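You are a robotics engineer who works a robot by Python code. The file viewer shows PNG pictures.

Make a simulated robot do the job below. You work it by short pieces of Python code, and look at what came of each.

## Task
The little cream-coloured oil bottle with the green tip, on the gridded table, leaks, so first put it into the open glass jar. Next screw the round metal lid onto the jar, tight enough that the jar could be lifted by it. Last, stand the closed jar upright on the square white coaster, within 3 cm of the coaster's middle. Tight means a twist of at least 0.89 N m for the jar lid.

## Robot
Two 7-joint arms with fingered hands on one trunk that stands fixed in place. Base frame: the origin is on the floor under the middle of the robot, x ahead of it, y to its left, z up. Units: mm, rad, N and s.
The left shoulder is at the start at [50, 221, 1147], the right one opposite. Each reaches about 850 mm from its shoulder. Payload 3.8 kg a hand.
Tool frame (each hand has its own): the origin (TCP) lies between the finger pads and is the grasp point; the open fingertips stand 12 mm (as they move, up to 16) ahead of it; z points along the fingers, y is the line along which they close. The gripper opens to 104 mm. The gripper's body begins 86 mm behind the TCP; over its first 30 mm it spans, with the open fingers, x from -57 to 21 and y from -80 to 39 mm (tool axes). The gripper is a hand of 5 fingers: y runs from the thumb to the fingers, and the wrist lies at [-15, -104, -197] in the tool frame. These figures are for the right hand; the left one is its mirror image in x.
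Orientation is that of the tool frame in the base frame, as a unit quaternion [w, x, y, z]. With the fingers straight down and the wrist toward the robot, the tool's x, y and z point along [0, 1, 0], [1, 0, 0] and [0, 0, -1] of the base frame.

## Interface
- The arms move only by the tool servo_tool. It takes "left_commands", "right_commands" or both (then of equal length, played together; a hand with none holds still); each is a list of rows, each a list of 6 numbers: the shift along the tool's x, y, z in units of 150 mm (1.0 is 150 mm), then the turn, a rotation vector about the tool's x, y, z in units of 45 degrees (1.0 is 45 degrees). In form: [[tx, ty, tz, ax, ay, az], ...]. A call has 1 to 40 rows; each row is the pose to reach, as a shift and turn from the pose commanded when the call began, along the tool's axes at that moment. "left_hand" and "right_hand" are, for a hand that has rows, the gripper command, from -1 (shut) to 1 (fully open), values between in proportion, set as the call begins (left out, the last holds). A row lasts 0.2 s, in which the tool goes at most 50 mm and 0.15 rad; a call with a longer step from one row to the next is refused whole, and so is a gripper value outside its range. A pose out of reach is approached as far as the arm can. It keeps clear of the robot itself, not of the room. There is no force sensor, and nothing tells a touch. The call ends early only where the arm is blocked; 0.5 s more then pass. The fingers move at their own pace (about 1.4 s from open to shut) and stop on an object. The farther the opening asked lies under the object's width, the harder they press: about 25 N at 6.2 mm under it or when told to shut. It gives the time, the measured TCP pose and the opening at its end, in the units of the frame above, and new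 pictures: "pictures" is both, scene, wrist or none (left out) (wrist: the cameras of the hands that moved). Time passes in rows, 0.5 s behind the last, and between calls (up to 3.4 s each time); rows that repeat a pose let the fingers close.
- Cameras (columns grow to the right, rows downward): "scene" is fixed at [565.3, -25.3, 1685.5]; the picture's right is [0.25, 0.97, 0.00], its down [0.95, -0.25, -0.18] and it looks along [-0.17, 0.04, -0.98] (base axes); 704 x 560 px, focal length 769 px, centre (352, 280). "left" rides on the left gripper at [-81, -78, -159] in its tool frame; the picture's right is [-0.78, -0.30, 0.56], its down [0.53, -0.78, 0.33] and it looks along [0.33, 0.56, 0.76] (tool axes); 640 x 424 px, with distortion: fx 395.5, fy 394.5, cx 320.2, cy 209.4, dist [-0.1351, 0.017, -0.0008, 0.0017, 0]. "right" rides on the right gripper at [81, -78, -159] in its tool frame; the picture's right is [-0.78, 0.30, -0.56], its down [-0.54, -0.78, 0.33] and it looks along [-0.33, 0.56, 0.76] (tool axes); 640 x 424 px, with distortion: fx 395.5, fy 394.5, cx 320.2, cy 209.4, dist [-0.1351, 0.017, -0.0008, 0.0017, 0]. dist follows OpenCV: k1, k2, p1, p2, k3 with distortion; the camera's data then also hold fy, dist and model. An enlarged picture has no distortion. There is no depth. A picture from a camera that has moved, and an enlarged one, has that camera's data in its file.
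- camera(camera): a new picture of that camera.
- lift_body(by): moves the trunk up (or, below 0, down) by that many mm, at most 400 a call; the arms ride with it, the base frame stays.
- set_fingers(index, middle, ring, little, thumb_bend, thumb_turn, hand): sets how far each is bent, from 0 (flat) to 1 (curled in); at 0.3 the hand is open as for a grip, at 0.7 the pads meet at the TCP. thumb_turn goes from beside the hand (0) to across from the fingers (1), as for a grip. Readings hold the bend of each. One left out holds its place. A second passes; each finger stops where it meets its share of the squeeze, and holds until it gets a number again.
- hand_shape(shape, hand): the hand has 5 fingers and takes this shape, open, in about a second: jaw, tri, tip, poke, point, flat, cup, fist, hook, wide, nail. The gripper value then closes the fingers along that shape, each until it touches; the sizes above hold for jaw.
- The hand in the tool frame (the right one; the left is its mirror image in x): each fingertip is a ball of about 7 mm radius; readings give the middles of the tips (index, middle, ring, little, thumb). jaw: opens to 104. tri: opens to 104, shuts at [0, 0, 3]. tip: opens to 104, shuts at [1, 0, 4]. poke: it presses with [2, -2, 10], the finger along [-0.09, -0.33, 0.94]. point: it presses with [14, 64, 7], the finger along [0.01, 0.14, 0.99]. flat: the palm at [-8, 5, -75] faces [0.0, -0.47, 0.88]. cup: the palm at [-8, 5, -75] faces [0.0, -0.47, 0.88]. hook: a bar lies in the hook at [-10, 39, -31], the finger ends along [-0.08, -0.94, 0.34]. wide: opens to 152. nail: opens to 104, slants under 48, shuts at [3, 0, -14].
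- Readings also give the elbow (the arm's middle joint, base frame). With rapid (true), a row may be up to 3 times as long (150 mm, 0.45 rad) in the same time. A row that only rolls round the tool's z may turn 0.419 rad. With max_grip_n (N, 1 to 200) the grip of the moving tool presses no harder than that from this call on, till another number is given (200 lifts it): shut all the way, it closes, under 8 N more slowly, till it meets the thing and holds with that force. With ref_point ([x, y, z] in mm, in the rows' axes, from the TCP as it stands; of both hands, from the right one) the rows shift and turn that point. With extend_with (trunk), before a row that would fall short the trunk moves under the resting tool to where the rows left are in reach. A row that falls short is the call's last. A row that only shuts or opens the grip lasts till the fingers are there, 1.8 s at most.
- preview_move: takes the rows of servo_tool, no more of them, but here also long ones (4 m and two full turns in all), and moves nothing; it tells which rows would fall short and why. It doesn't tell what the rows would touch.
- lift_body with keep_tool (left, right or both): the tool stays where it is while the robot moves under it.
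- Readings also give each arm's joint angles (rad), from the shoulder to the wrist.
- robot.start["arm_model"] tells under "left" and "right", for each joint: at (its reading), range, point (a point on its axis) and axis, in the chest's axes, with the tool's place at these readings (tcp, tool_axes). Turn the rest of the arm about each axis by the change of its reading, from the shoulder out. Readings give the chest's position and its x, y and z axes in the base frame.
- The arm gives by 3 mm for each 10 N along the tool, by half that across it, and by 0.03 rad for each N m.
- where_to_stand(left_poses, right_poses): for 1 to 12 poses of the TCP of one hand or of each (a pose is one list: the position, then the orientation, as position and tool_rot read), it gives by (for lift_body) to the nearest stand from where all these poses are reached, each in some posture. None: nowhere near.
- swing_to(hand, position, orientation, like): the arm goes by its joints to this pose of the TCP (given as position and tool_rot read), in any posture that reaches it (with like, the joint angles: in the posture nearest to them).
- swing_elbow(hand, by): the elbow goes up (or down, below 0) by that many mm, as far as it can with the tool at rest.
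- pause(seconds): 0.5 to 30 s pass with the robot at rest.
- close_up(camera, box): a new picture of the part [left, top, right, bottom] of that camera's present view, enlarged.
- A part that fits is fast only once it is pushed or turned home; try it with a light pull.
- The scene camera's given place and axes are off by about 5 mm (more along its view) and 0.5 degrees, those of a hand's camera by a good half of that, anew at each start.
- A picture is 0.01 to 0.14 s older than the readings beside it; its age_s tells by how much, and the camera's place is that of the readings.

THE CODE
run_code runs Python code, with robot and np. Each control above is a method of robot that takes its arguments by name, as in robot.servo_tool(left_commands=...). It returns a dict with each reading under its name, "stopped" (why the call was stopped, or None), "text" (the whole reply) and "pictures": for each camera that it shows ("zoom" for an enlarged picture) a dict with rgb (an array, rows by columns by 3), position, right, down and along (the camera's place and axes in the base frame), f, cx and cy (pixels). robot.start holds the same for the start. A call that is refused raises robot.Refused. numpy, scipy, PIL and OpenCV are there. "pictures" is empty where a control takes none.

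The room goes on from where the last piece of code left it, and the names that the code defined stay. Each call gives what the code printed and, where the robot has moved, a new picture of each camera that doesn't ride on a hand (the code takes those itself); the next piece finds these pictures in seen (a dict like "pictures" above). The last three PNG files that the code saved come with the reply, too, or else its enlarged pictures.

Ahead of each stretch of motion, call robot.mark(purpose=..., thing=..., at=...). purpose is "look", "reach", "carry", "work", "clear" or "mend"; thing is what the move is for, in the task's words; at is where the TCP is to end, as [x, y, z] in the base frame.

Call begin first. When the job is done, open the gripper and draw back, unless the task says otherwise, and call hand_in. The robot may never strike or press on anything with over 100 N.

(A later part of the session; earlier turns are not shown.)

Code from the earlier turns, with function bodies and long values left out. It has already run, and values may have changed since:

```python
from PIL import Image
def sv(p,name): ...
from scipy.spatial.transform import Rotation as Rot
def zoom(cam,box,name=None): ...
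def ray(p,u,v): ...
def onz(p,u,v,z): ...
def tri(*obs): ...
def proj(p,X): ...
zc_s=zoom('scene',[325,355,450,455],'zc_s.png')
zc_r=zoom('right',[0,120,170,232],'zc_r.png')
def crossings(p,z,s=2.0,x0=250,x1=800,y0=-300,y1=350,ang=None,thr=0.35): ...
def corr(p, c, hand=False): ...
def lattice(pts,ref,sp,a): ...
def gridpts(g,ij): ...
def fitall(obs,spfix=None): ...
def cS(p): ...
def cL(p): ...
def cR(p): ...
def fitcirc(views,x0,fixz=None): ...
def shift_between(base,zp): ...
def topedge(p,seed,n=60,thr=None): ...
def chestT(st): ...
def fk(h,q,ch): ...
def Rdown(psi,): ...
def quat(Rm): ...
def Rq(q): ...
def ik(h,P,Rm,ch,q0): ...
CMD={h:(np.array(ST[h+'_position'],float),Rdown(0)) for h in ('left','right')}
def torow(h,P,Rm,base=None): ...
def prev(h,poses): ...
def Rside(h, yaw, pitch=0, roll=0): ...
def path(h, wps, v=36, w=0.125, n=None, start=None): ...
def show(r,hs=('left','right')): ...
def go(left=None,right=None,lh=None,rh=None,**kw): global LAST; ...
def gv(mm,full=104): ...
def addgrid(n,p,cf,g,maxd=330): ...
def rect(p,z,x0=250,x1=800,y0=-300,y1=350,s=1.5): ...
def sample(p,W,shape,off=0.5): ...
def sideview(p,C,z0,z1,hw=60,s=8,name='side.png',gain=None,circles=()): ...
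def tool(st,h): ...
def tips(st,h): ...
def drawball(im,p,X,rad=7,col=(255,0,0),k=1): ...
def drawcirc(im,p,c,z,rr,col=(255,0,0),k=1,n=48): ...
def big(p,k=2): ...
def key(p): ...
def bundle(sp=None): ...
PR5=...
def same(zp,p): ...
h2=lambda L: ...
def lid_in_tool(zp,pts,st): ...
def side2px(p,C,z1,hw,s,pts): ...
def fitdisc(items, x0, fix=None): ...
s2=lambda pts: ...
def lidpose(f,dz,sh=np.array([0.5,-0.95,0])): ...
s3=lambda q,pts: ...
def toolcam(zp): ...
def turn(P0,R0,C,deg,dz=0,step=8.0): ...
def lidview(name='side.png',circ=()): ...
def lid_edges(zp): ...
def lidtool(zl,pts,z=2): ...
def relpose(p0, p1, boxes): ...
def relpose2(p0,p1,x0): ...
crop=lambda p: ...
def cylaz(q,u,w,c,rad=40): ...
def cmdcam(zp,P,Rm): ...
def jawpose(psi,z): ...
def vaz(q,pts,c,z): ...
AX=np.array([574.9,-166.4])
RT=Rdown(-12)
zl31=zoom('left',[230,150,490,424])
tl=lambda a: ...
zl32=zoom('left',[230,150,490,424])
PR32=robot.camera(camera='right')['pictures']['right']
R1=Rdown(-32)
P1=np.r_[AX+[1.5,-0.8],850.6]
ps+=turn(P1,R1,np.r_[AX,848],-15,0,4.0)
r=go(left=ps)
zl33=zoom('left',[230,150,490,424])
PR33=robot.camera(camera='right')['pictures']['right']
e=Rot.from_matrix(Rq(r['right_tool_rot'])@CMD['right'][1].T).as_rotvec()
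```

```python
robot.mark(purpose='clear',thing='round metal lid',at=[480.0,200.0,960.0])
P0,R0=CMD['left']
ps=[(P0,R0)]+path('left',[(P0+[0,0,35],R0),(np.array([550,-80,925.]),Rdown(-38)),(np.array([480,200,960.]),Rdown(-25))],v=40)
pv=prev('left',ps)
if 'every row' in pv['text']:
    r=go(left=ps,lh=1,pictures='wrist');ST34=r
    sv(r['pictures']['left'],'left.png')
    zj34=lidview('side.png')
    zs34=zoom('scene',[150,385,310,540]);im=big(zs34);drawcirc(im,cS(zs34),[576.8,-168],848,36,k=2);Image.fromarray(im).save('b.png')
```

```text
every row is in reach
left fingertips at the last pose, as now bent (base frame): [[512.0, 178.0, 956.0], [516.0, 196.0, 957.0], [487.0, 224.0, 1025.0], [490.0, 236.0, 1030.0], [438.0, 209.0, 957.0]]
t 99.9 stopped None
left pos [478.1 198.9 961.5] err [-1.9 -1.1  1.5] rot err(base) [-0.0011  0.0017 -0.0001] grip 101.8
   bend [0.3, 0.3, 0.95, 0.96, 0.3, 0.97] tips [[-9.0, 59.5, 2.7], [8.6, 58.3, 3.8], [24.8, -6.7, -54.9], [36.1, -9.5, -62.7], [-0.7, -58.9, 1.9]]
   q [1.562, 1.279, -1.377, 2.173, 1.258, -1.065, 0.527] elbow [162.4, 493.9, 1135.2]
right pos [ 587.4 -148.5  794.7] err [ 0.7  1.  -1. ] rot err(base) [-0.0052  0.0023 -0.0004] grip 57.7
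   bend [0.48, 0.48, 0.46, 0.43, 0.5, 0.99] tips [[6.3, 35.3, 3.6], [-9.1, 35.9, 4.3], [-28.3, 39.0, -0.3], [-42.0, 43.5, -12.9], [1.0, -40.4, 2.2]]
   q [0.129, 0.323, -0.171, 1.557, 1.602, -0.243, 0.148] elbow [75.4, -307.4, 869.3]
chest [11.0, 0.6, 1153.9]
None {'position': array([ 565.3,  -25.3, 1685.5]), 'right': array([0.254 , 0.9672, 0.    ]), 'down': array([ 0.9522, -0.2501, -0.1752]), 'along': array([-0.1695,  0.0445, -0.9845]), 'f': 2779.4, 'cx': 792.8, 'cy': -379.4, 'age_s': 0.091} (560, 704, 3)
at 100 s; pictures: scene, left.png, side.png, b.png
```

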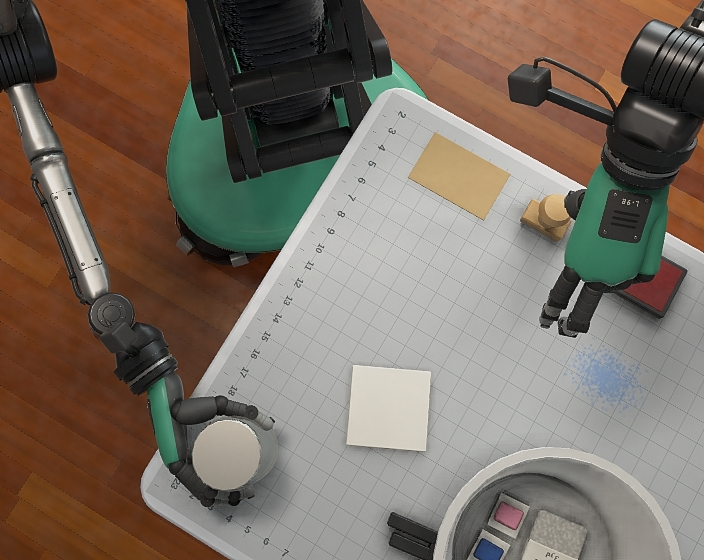

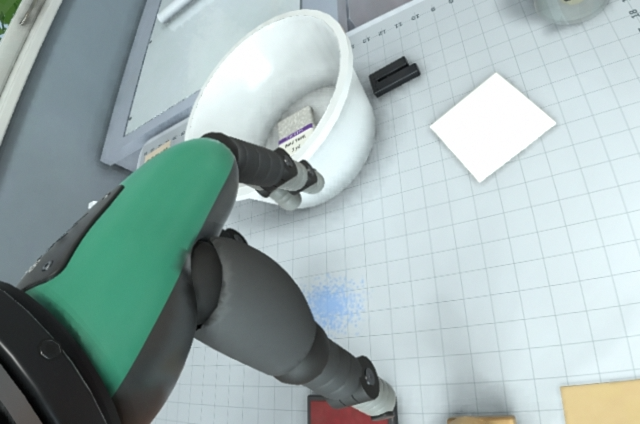

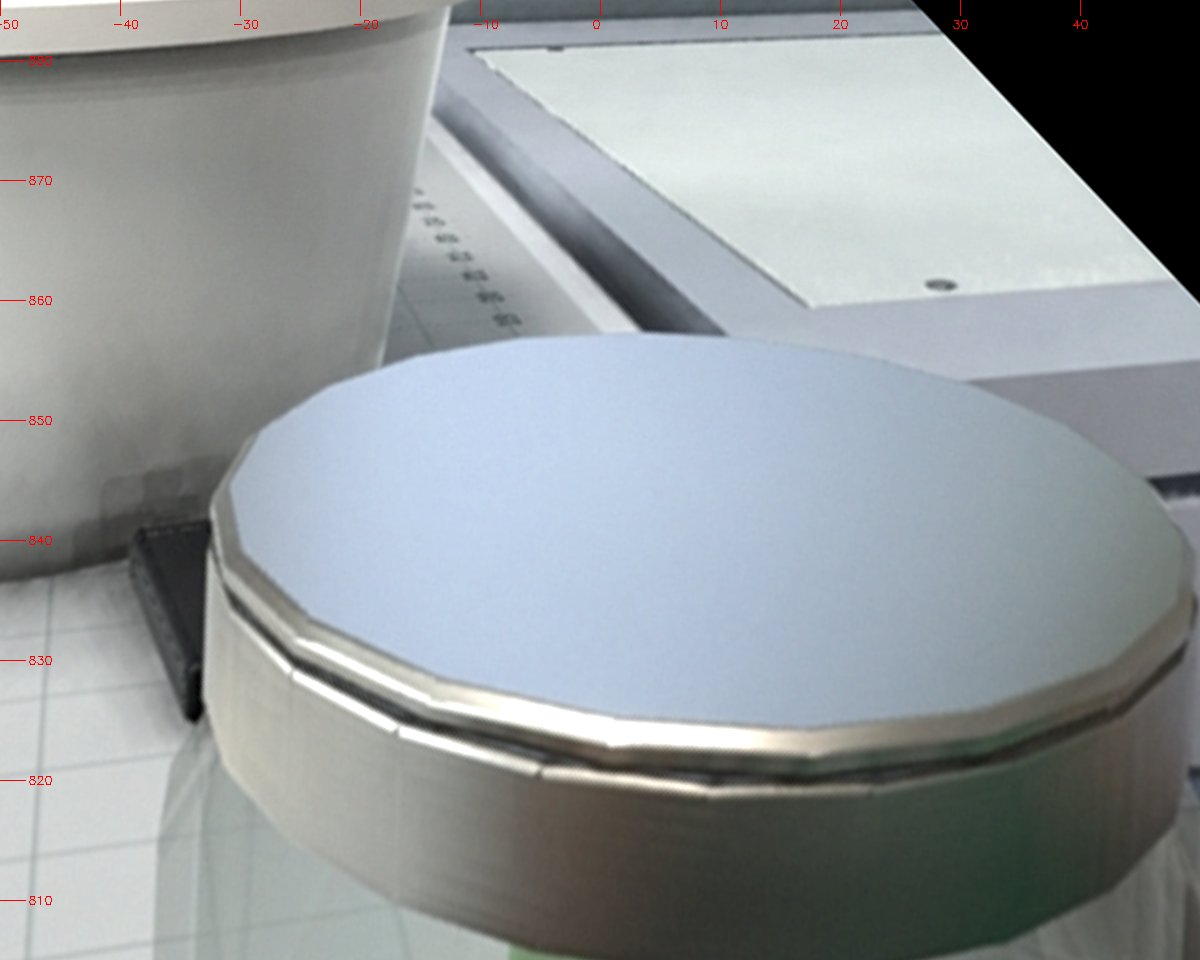

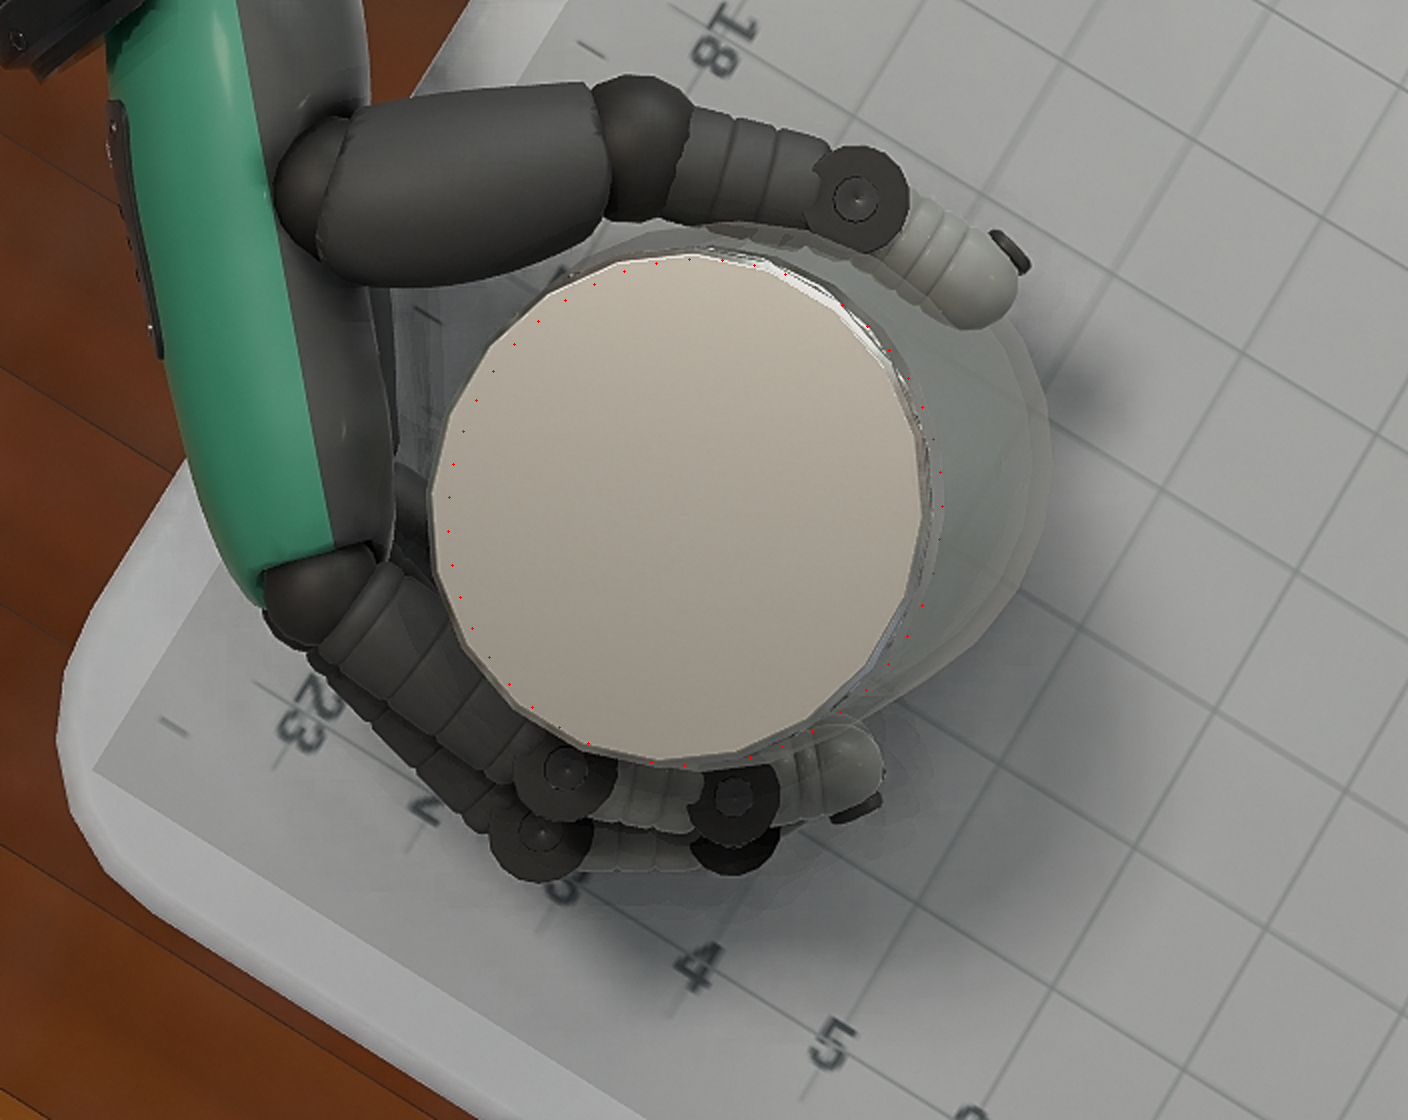

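```python
qr=cR(zj34)
vR=s3(qr,[(230,488),(243,545),(310,615),(440,678),(618,717),(815,728),(990,710),(1112,663),(1178,598),(1178,535),(1142,480),(1060,420),(256,433),(330,386),(420,355),(520,338),(650,333),(880,358)])
vS=h2([(693,255),(768,270),(835,310),(884,369),(914,441),(920,520),(902,597),(863,666),(805,719),(737,751),(661,759),(587,744),(520,705),(468,646),(440,572),(433,492),(450,415),(491,346),(548,293),(617,262)])
f=fitdisc([(qr,vR,0,36.0),(cS(zs34),vS,0,36.1)],[575,-170,849])
f1=fitdisc([(qr,vR,0,36.0)],[575,-170,849])
n=Rot.from_rotvec([f1[3],f1[4],0]).as_matrix()[:,2];B0=f[:3]-108.3*n;print('bottom centre',B0)
A_=tri((cS(zc_s),159,58),(cR(zc_r),189,369))[0];print(A_)
COA=np.mean([A_[:2],[542.7,72.4],[600.1,-47],[631,41.7]],0);print(COA)
P0,R0=CMD['right']
def jarpose(B,yaw,lev=1.0):
    Rr=Rot.from_rotvec([0,0,np.radians(yaw)]).as_matrix()@Rot.from_rotvec(-lev*np.array([f1[3],f1[4],0])).as_matrix()
    return (np.array(B,float)+Rr@(P0-B0),Rr@R0)
psJ=path('right',[jarpose(B0+[0,3,18],0,0.5),jarpose([573,-80,772],7),jarpose([COA[0],COA[1]-6,763],14),jarpose(np.r_[COA,752],14)],v=24)
print(len(psJ));pv=prev('right',psJ+[jarpose(np.r_[COA,743.5],14)])
```

```text
[ 575.4 -170.4  849.2] tilt deg [2.8  0.43] [13.  37.3] rms 0.21
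[ 576.8 -169.9  848.7] tilt deg [2.86 0.05] [13.  37.3] rms 0.08
bottom centre [ 575.31257707 -165.02223797  741.06330566]
[511.3 -16.1 746.8]
[571.275  12.75 ]
11
every row is in reach
right fingertips at the last pose, as now bent (base frame): [[614.0, 28.0, 803.0], [614.0, 25.0, 787.0], [615.0, 16.0, 770.0], [615.0, -1.0, 759.0], [540.0, 46.0, 796.0]]
at 100 s; pictures: scene
```

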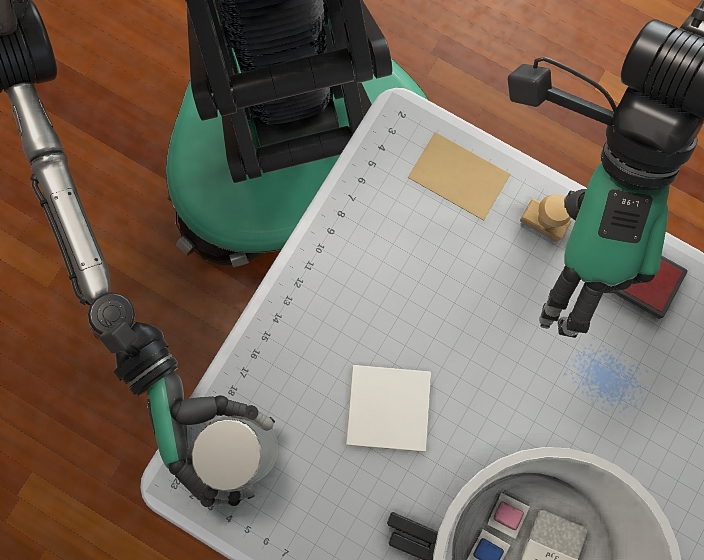

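```python
end=jarpose(np.r_[COA,743.2],14)
robot.mark(purpose='carry',thing='closed jar onto the square white coaster',at=[float(v) for v in end[0].round(1)])
ps=path('right',[jarpose(B0+[0,3,18],0,0.5),jarpose([573,-80,772],7),jarpose([COA[0],COA[1]-6,763],14),jarpose(np.r_[COA,750],14)],v=22)
ps+=[jarpose(np.r_[COA,z],14) for z in (747.5,745,743.2)]
r=go(right=ps,pictures='wrist');ST35=r
sv(r['pictures']['right'],'right.png')
zl35=zoom('left',[400,20,600,210]);Image.fromarray(big(zl35)).save('a.png')
zs35=zoom('scene',[300,340,470,475]);Image.fromarray(big(zs35)).save('b.png')
```

```text
t 103.3 stopped None
left pos [478.8 199.2 959.7] err [-1.2 -0.8 -0.3] rot err(base) [-0.0011  0.0017 -0.0001] grip 101.8
   bend [0.3, 0.3, 0.95, 0.96, 0.3, 0.97] tips [[-9.0, 59.5, 2.7], [8.6, 58.3, 3.8], [24.8, -6.7, -54.9], [36.1, -9.5, -62.7], [-0.7, -58.9, 1.9]]
   q [1.562, 1.276, -1.377, 2.171, 1.258, -1.065, 0.525] elbow [162.4, 493.9, 1135.2]
right pos [579.   33.1 796.9] err [ 1.1 -0.1 -0.1] rot err(base) [-0.0025  0.0003 -0.002 ] grip 57.7
   bend [0.48, 0.48, 0.46, 0.43, 0.5, 0.99] tips [[6.3, 35.3, 3.6], [-9.1, 35.9, 4.3], [-26.7, 39.4, -1.3], [-42.0, 43.5, -12.9], [0.0, -39.9, 1.5]]
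   q [0.377, 0.281, -0.616, 1.447, 1.155, -0.115, 0.616] elbow [141.4, -286.1, 879.4]
chest [11.2, 0.5, 1153.6]
None {'position': array([ 374.9,  158. , 1121.3]), 'right': array([-0.5952, -0.5791, -0.5571]), 'down': array([-0.4805,  0.8122, -0.331 ]), 'along': array([ 0.6442,  0.0707, -0.7617]), 'f': 785.3, 'cx': -69.4, 'cy': 420.5, 'age_s': 0.025} (422, 640, 3)
None {'position': array([ 565.3,  -25.3, 1685.5]), 'right': array([0.254 , 0.9672, 0.    ]), 'down': array([ 0.9522, -0.2501, -0.1752]), 'along': array([-0.1695,  0.0445, -0.9845]), 'f': 3185.8, 'cx': 215.3, 'cy': -248.0, 'age_s': 0.086} (560, 704, 3)
at 103 s; pictures: scene, right.png, a.png, b.png
```

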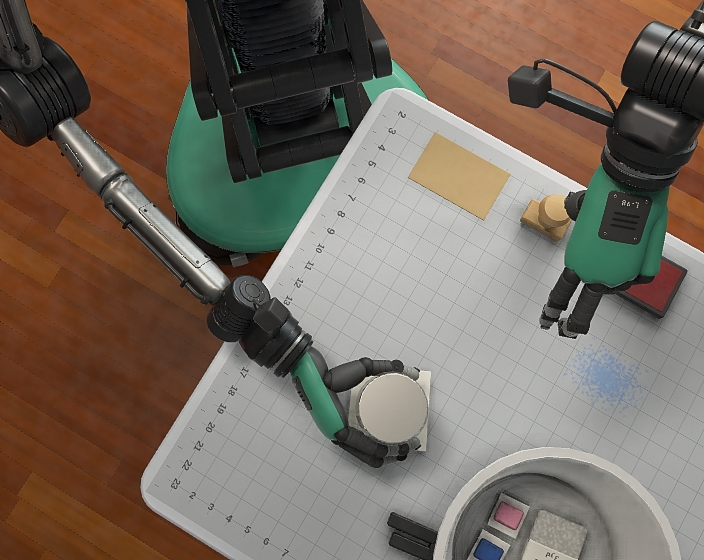

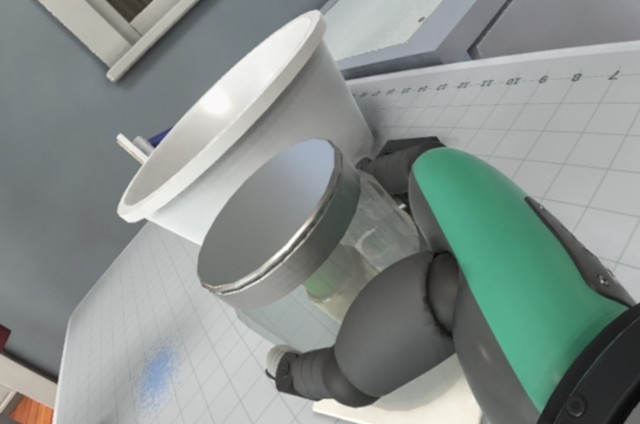

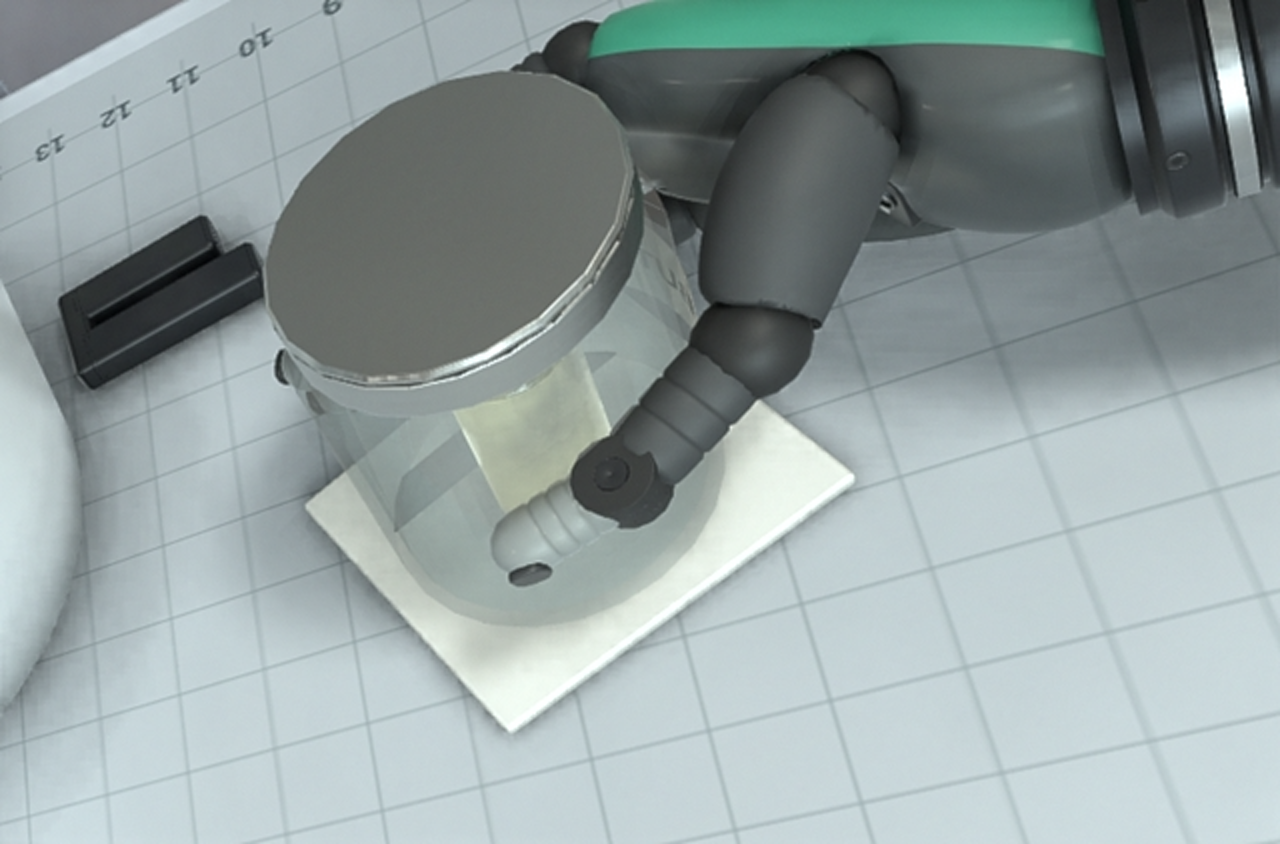

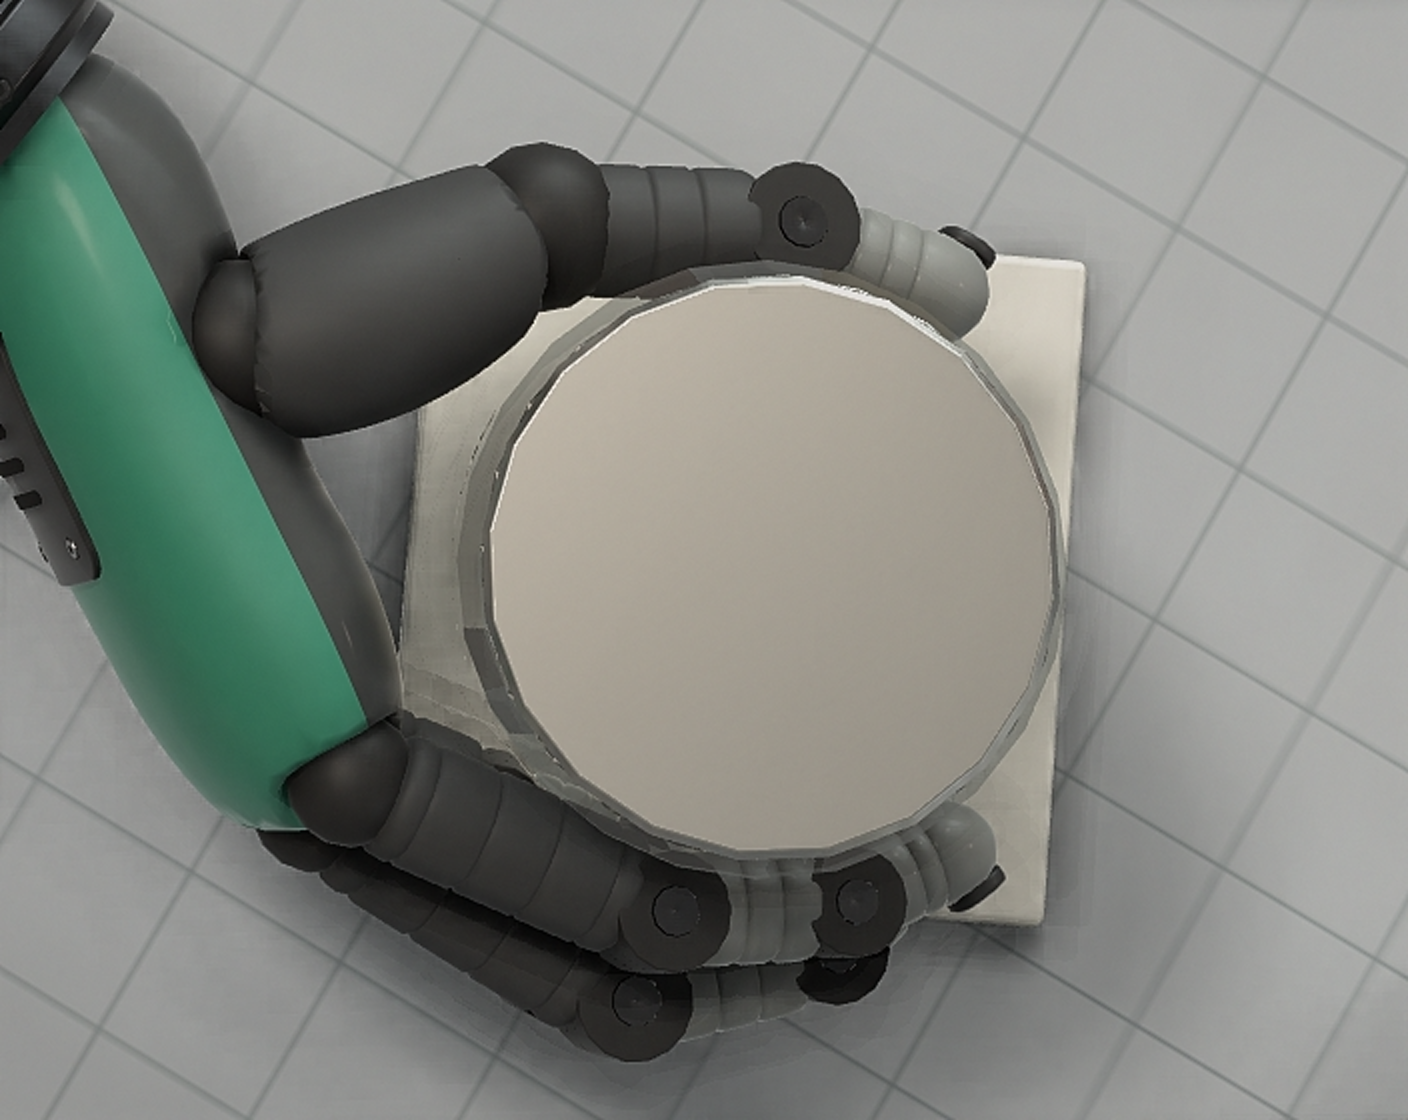

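```python
P0,R0=CMD['right'];zh=np.r_[R0[:2,2],0];zh/=np.linalg.norm(zh)
E=P0-zh*160+[0,0,70]
robot.mark(purpose='clear',thing='closed jar on the coaster',at=[float(v) for v in E.round(1)])
ps=[(P0,R0)]+path('right',[(P0-zh*40+[0,0,6],R0),(P0-zh*90+[0,0,25],R0),(E,R0)],v=28)
pv=prev('right',ps)
if 'every row' in pv['text']:
    r=go(right=ps,rh=1,pictures='wrist');ST36=r
    sv(r['pictures']['right'],'right.png')
    zl36=zoom('left',[400,20,600,210]);Image.fromarray(big(zl36)).save('a.png')
    zs36=zoom('scene',[300,340,470,475]);im=big(zs36);drawcirc(im,cS(zs36),COA,852.3,36,k=2);Image.fromarray(im).save('b.png')
```

```text
every row is in reach
right fingertips at the last pose, as now bent (base frame): [[569.0, -126.0, 872.0], [569.0, -129.0, 857.0], [570.0, -138.0, 841.0], [571.0, -154.0, 828.0], [495.0, -108.0, 865.0]]
t 106.9 stopped None
left pos [478.5 199.4 959.6] err [-1.5 -0.6 -0.4] rot err(base) [-0.0011  0.0017 -0.0001] grip 101.8
   bend [0.3, 0.3, 0.95, 0.96, 0.3, 0.97] tips [[-9.0, 59.5, 2.7], [8.6, 58.3, 3.8], [24.8, -6.7, -54.9], [36.1, -9.5, -62.7], [-0.7, -58.9, 1.9]]
   q [1.562, 1.278, -1.375, 2.171, 1.26, -1.065, 0.525] elbow [162.4, 493.9, 1135.2]
right pos [ 533.9 -122.2  866. ] err [ 0.9 -1.8 -1. ] rot err(base) [-0.0047  0.0006 -0.0023] grip 100.4
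   bend [0.31, 0.3, 0.3, 0.3, 0.31, 0.97] tips [[6.3, 58.4, 2.4], [-11.3, 59.1, 3.5], [-28.2, 59.9, 0.2], [-42.5, 57.5, -19.4], [-0.2, -60.1, 1.8]]
   q [0.204, 0.834, -0.483, 1.855, 1.66, -0.117, 0.497] elbow [87.6, -427.8, 940.5]
chest [10.4, 0.4, 1152.9]
None {'position': array([ 374.7,  158.3, 1121.3]), 'right': array([-0.5953, -0.5793, -0.5569]), 'down': array([-0.4807,  0.812 , -0.331 ]), 'along': array([ 0.6439,  0.0707, -0.7619]), 'f': 785.3, 'cx': -69.4, 'cy': 420.5, 'age_s': 0.037} (422, 640, 3)
None {'position': array([ 565.3,  -25.3, 1685.5]), 'right': array([0.254 , 0.9672, 0.    ]), 'down': array([ 0.9522, -0.2501, -0.1752]), 'along': array([-0.1695,  0.0445, -0.9845]), 'f': 3185.8, 'cx': 215.3, 'cy': -248.0, 'age_s': 0.098} (560, 704, 3)
at 107 s; pictures: scene, right.png, a.png, b.png
```

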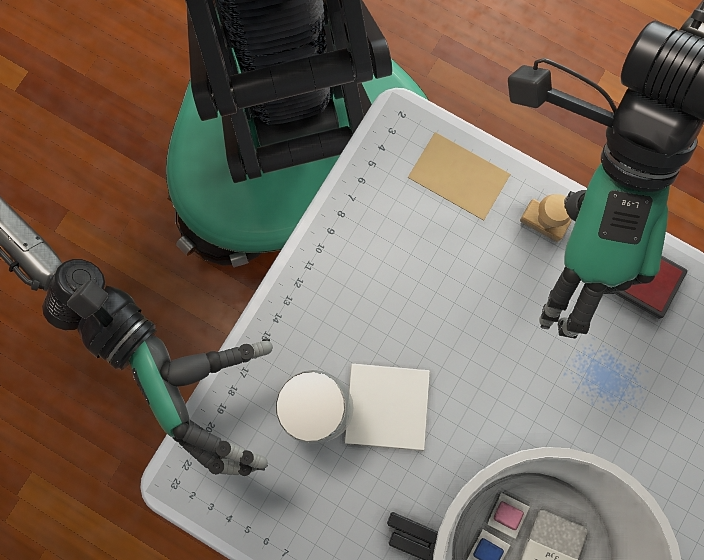

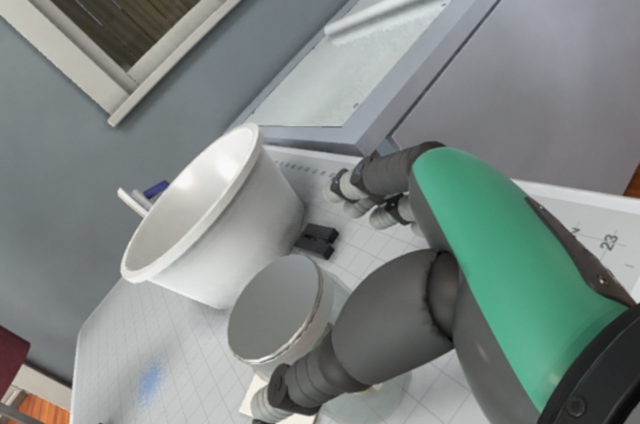

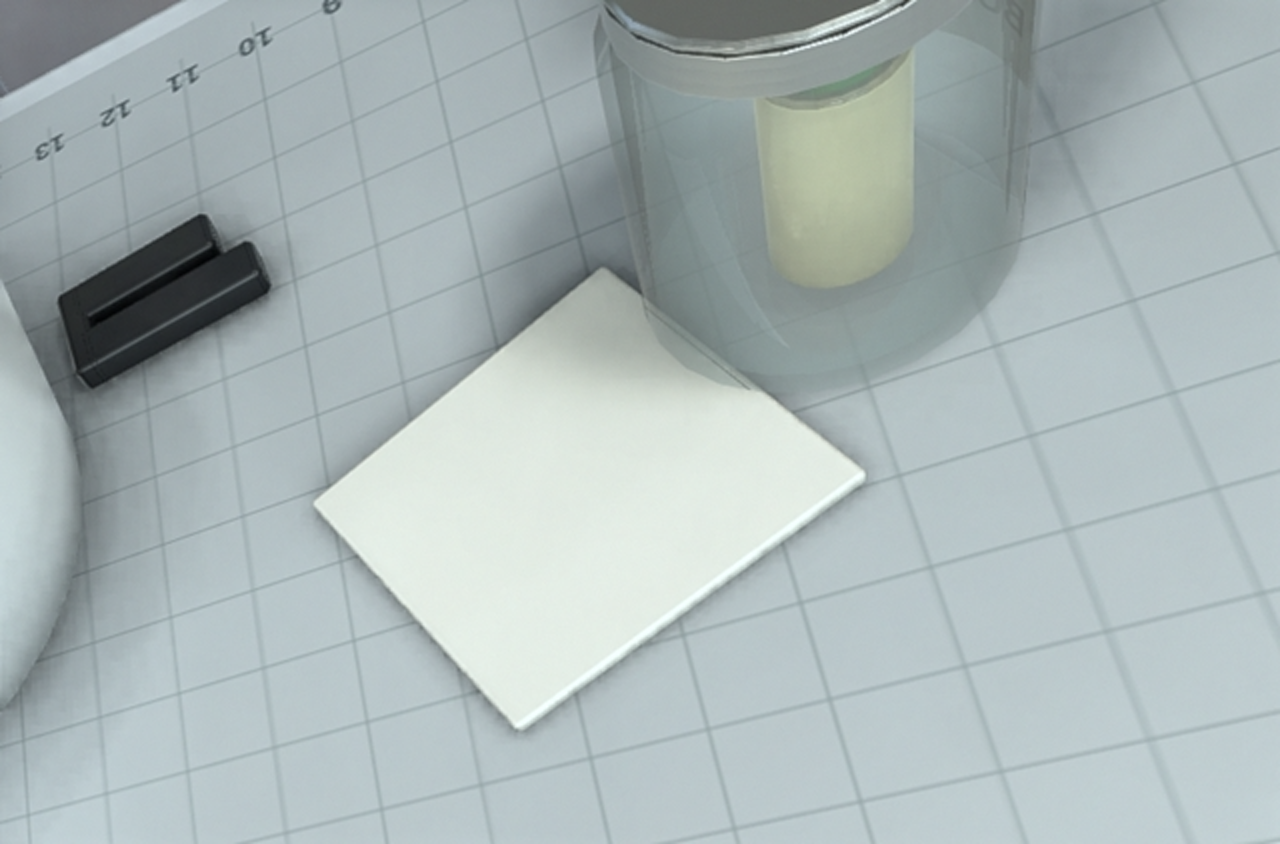

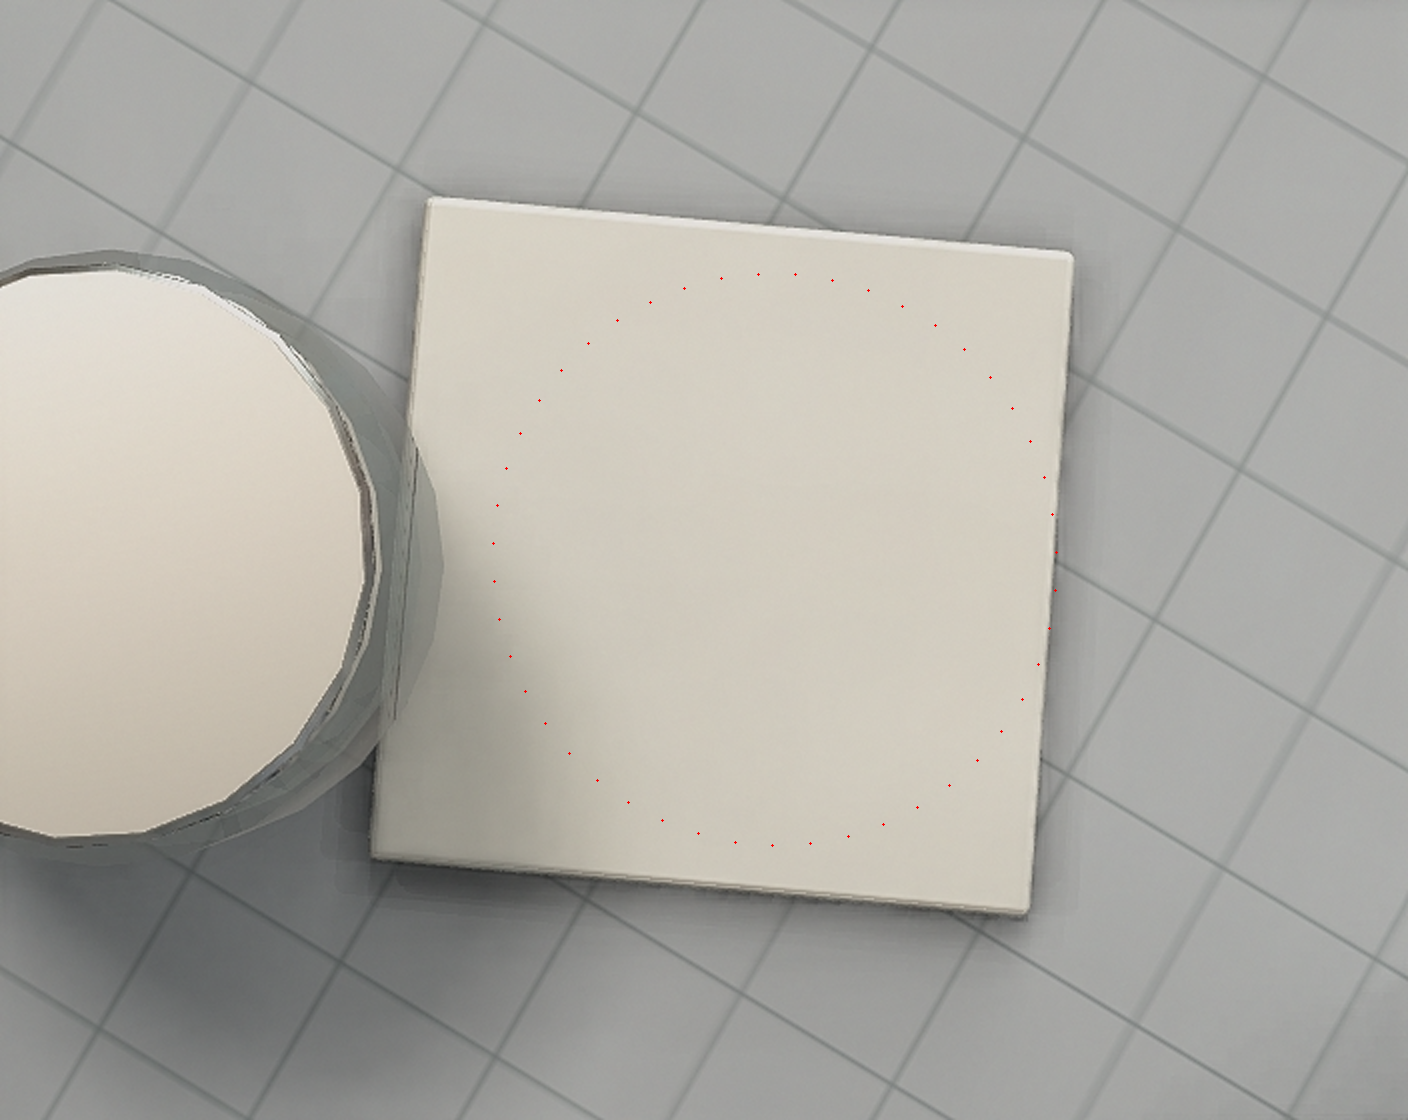

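```python
zs37=zoom('scene',[255,345,375,465]);Image.fromarray(big(zs37)).save('b.png')
zr37=zoom('right',[210,235,350,385]);Image.fromarray(big(zr37)).save('a.png')
cs=[onz(cS(zs36),u/2,w/2,743.5) for u,w in ((427,199),(1074,253),(1029,911),(371,856))];print(np.round(cs,1),np.mean(cs,0))
```

```text
None {'position': array([ 565.3,  -25.3, 1685.5]), 'right': array([0.254 , 0.9672, 0.    ]), 'down': array([ 0.9522, -0.2501, -0.1752]), 'along': array([-0.1695,  0.0445, -0.9845]), 'f': 3590.0, 'cx': 524.7, 'cy': -303.3, 'age_s': 0.098} (560, 704, 3)
None {'position': array([ 417.2, -231.1,  977.8]), 'right': array([ 0.1033, -0.7731, -0.6258]), 'down': array([-0.6735,  0.4086, -0.616 ]), 'along': array([ 0.7319,  0.4851, -0.4785]), 'f': 1058.0, 'cx': 433.0, 'cy': -68.9, 'age_s': 0.02} (422, 640, 3)
[[509.1 -17.6 743.5]
 [540.2  71.7 743.5]
 [628.9  40.6 743.5]
 [598.  -48.7 743.5]] [569.05888534  11.4842277  743.5       ]
at 107 s; pictures: b.png, a.png
```

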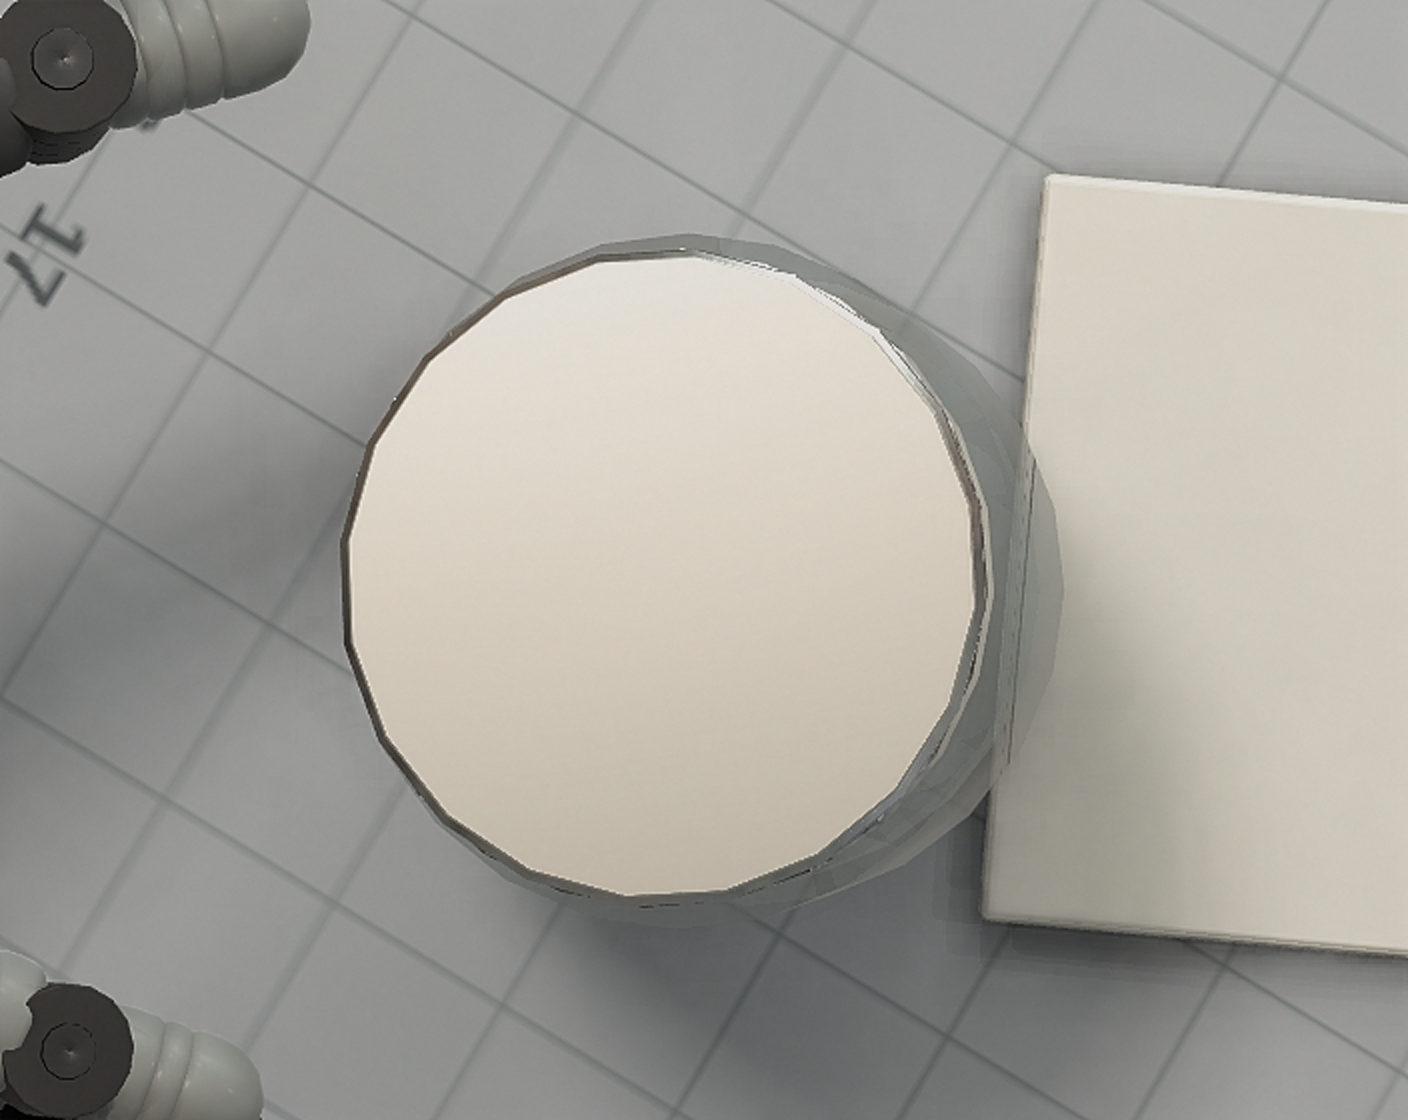

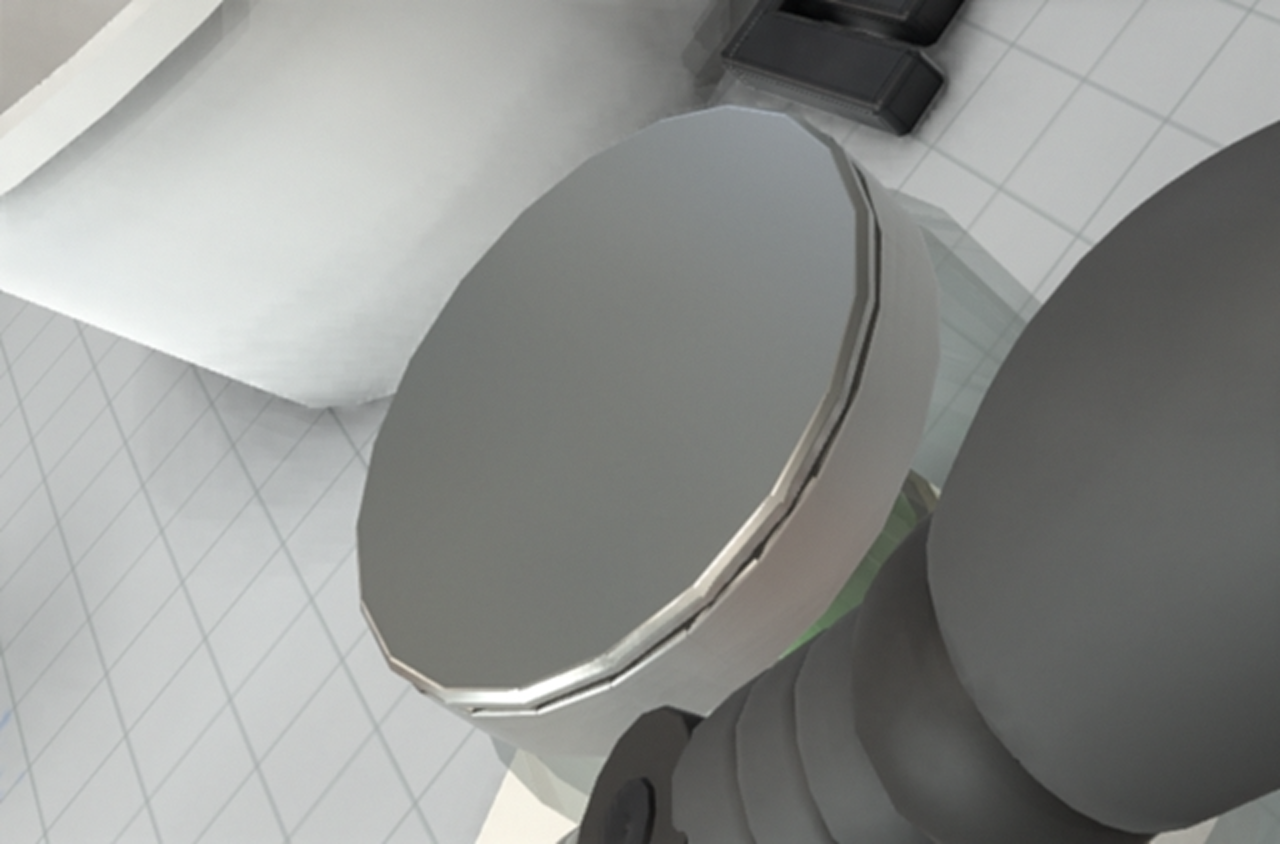

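```python
COA=np.array([569.1,11.5])
vS=h2([(695,257),(791,279),(874,334),(935,413),(969,508),(973,609),(949,707),(894,790),(817,854),(726,889),(625,894),(529,868),(447,814),(386,736),(352,642),(350,540),(375,445),(429,361),(504,298),(596,262)])
vR=h2([(727,107),(784,115),(829,149),(854,208),(855,292),(826,392),(771,495),(693,587),(605,654),(520,688),(445,689),(392,657),(362,603),(357,528),(374,445),(410,360),(458,285),(520,213),(590,158),(659,121)])
f=fitdisc([(cR(zr37),vR,0,36.1),(cS(zs37),vS,0,36.1)],[550,-68,851])
n=Rot.from_rotvec([f[3],f[4],0]).as_matrix()[:,2];B0=f[:3]-108.3*n;Mid=f[:3]-54*n;print(B0,Mid)
RG=Rside('right',74,9);zh=np.r_[RG[:2,2],0];zh/=np.linalg.norm(zh)
G=Mid+zh*9+[0,0,0.5];print(G)
robot.mark(purpose='mend',thing='closed jar, dragged off the coaster',at=[float(v) for v in G.round(1)])
ps=path('right',[(G-zh*35+[0,0,18],RG),(G,RG)],v=20)
pv=prev('right',ps)
if 'every row' in pv['text']:
    r=go(right=ps);ST38=r
    zs38=zoom('scene',[230,335,400,480]);Image.fromarray(big(zs38)).save('b.png')
```

```text
[548.4 -72.4 849.1] tilt deg [ 2.92 -0.89] [13.  37.3] rms 0.13
[550.09212744 -66.88129721 740.98884312] [549.24826607 -69.64764858 795.21176446]
[551.72900227 -60.99629332 795.71176446]
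every row is in reach
right fingertips at the last pose, as now bent (base frame): [[609.0, -73.0, 801.0], [609.0, -75.0, 784.0], [609.0, -82.0, 767.0], [600.0, -101.0, 756.0], [495.0, -43.0, 795.0]]
t 108.7 stopped None
left pos [478.6 199.4 959.7] err [-1.4 -0.6 -0.3] rot err(base) [-0.0011  0.0017 -0.0001] grip 101.8
   bend [0.3, 0.3, 0.95, 0.96, 0.3, 0.97] tips [[-9.0, 59.5, 2.7], [8.6, 58.3, 3.8], [24.8, -6.7, -54.9], [36.1, -9.5, -62.7], [-0.7, -58.9, 1.9]]
   q [1.564, 1.278, -1.375, 2.171, 1.26, -1.066, 0.525] elbow [162.4, 493.9, 1135.2]
right pos [551.4 -62.6 793.3] err [-0.3 -1.6 -2.4] rot err(base) [-0.0056  0.0001  0.0027] grip 100.3
   bend [0.31, 0.3, 0.3, 0.3, 0.31, 0.97] tips [[6.3, 58.4, 2.4], [-11.3, 59.1, 3.5], [-27.5, 60.5, 0.2], [-42.5, 57.5, -19.4], [-0.2, -60.1, 1.8]]
   q [0.18, 0.368, -0.354, 1.555, 1.831, -0.314, -0.037] elbow [89.0, -316.0, 872.9]
chest [10.5, 0.3, 1152.9]
None {'position': array([ 565.3,  -25.3, 1685.5]), 'right': array([0.254 , 0.9672, 0.    ]), 'down': array([ 0.9522, -0.2501, -0.1752]), 'along': array([-0.1695,  0.0445, -0.9845]), 'f': 2971.1, 'cx': 494.9, 'cy': -212.4, 'age_s': 0.037} (560, 704, 3)
at 109 s; pictures: scene, b.png
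```

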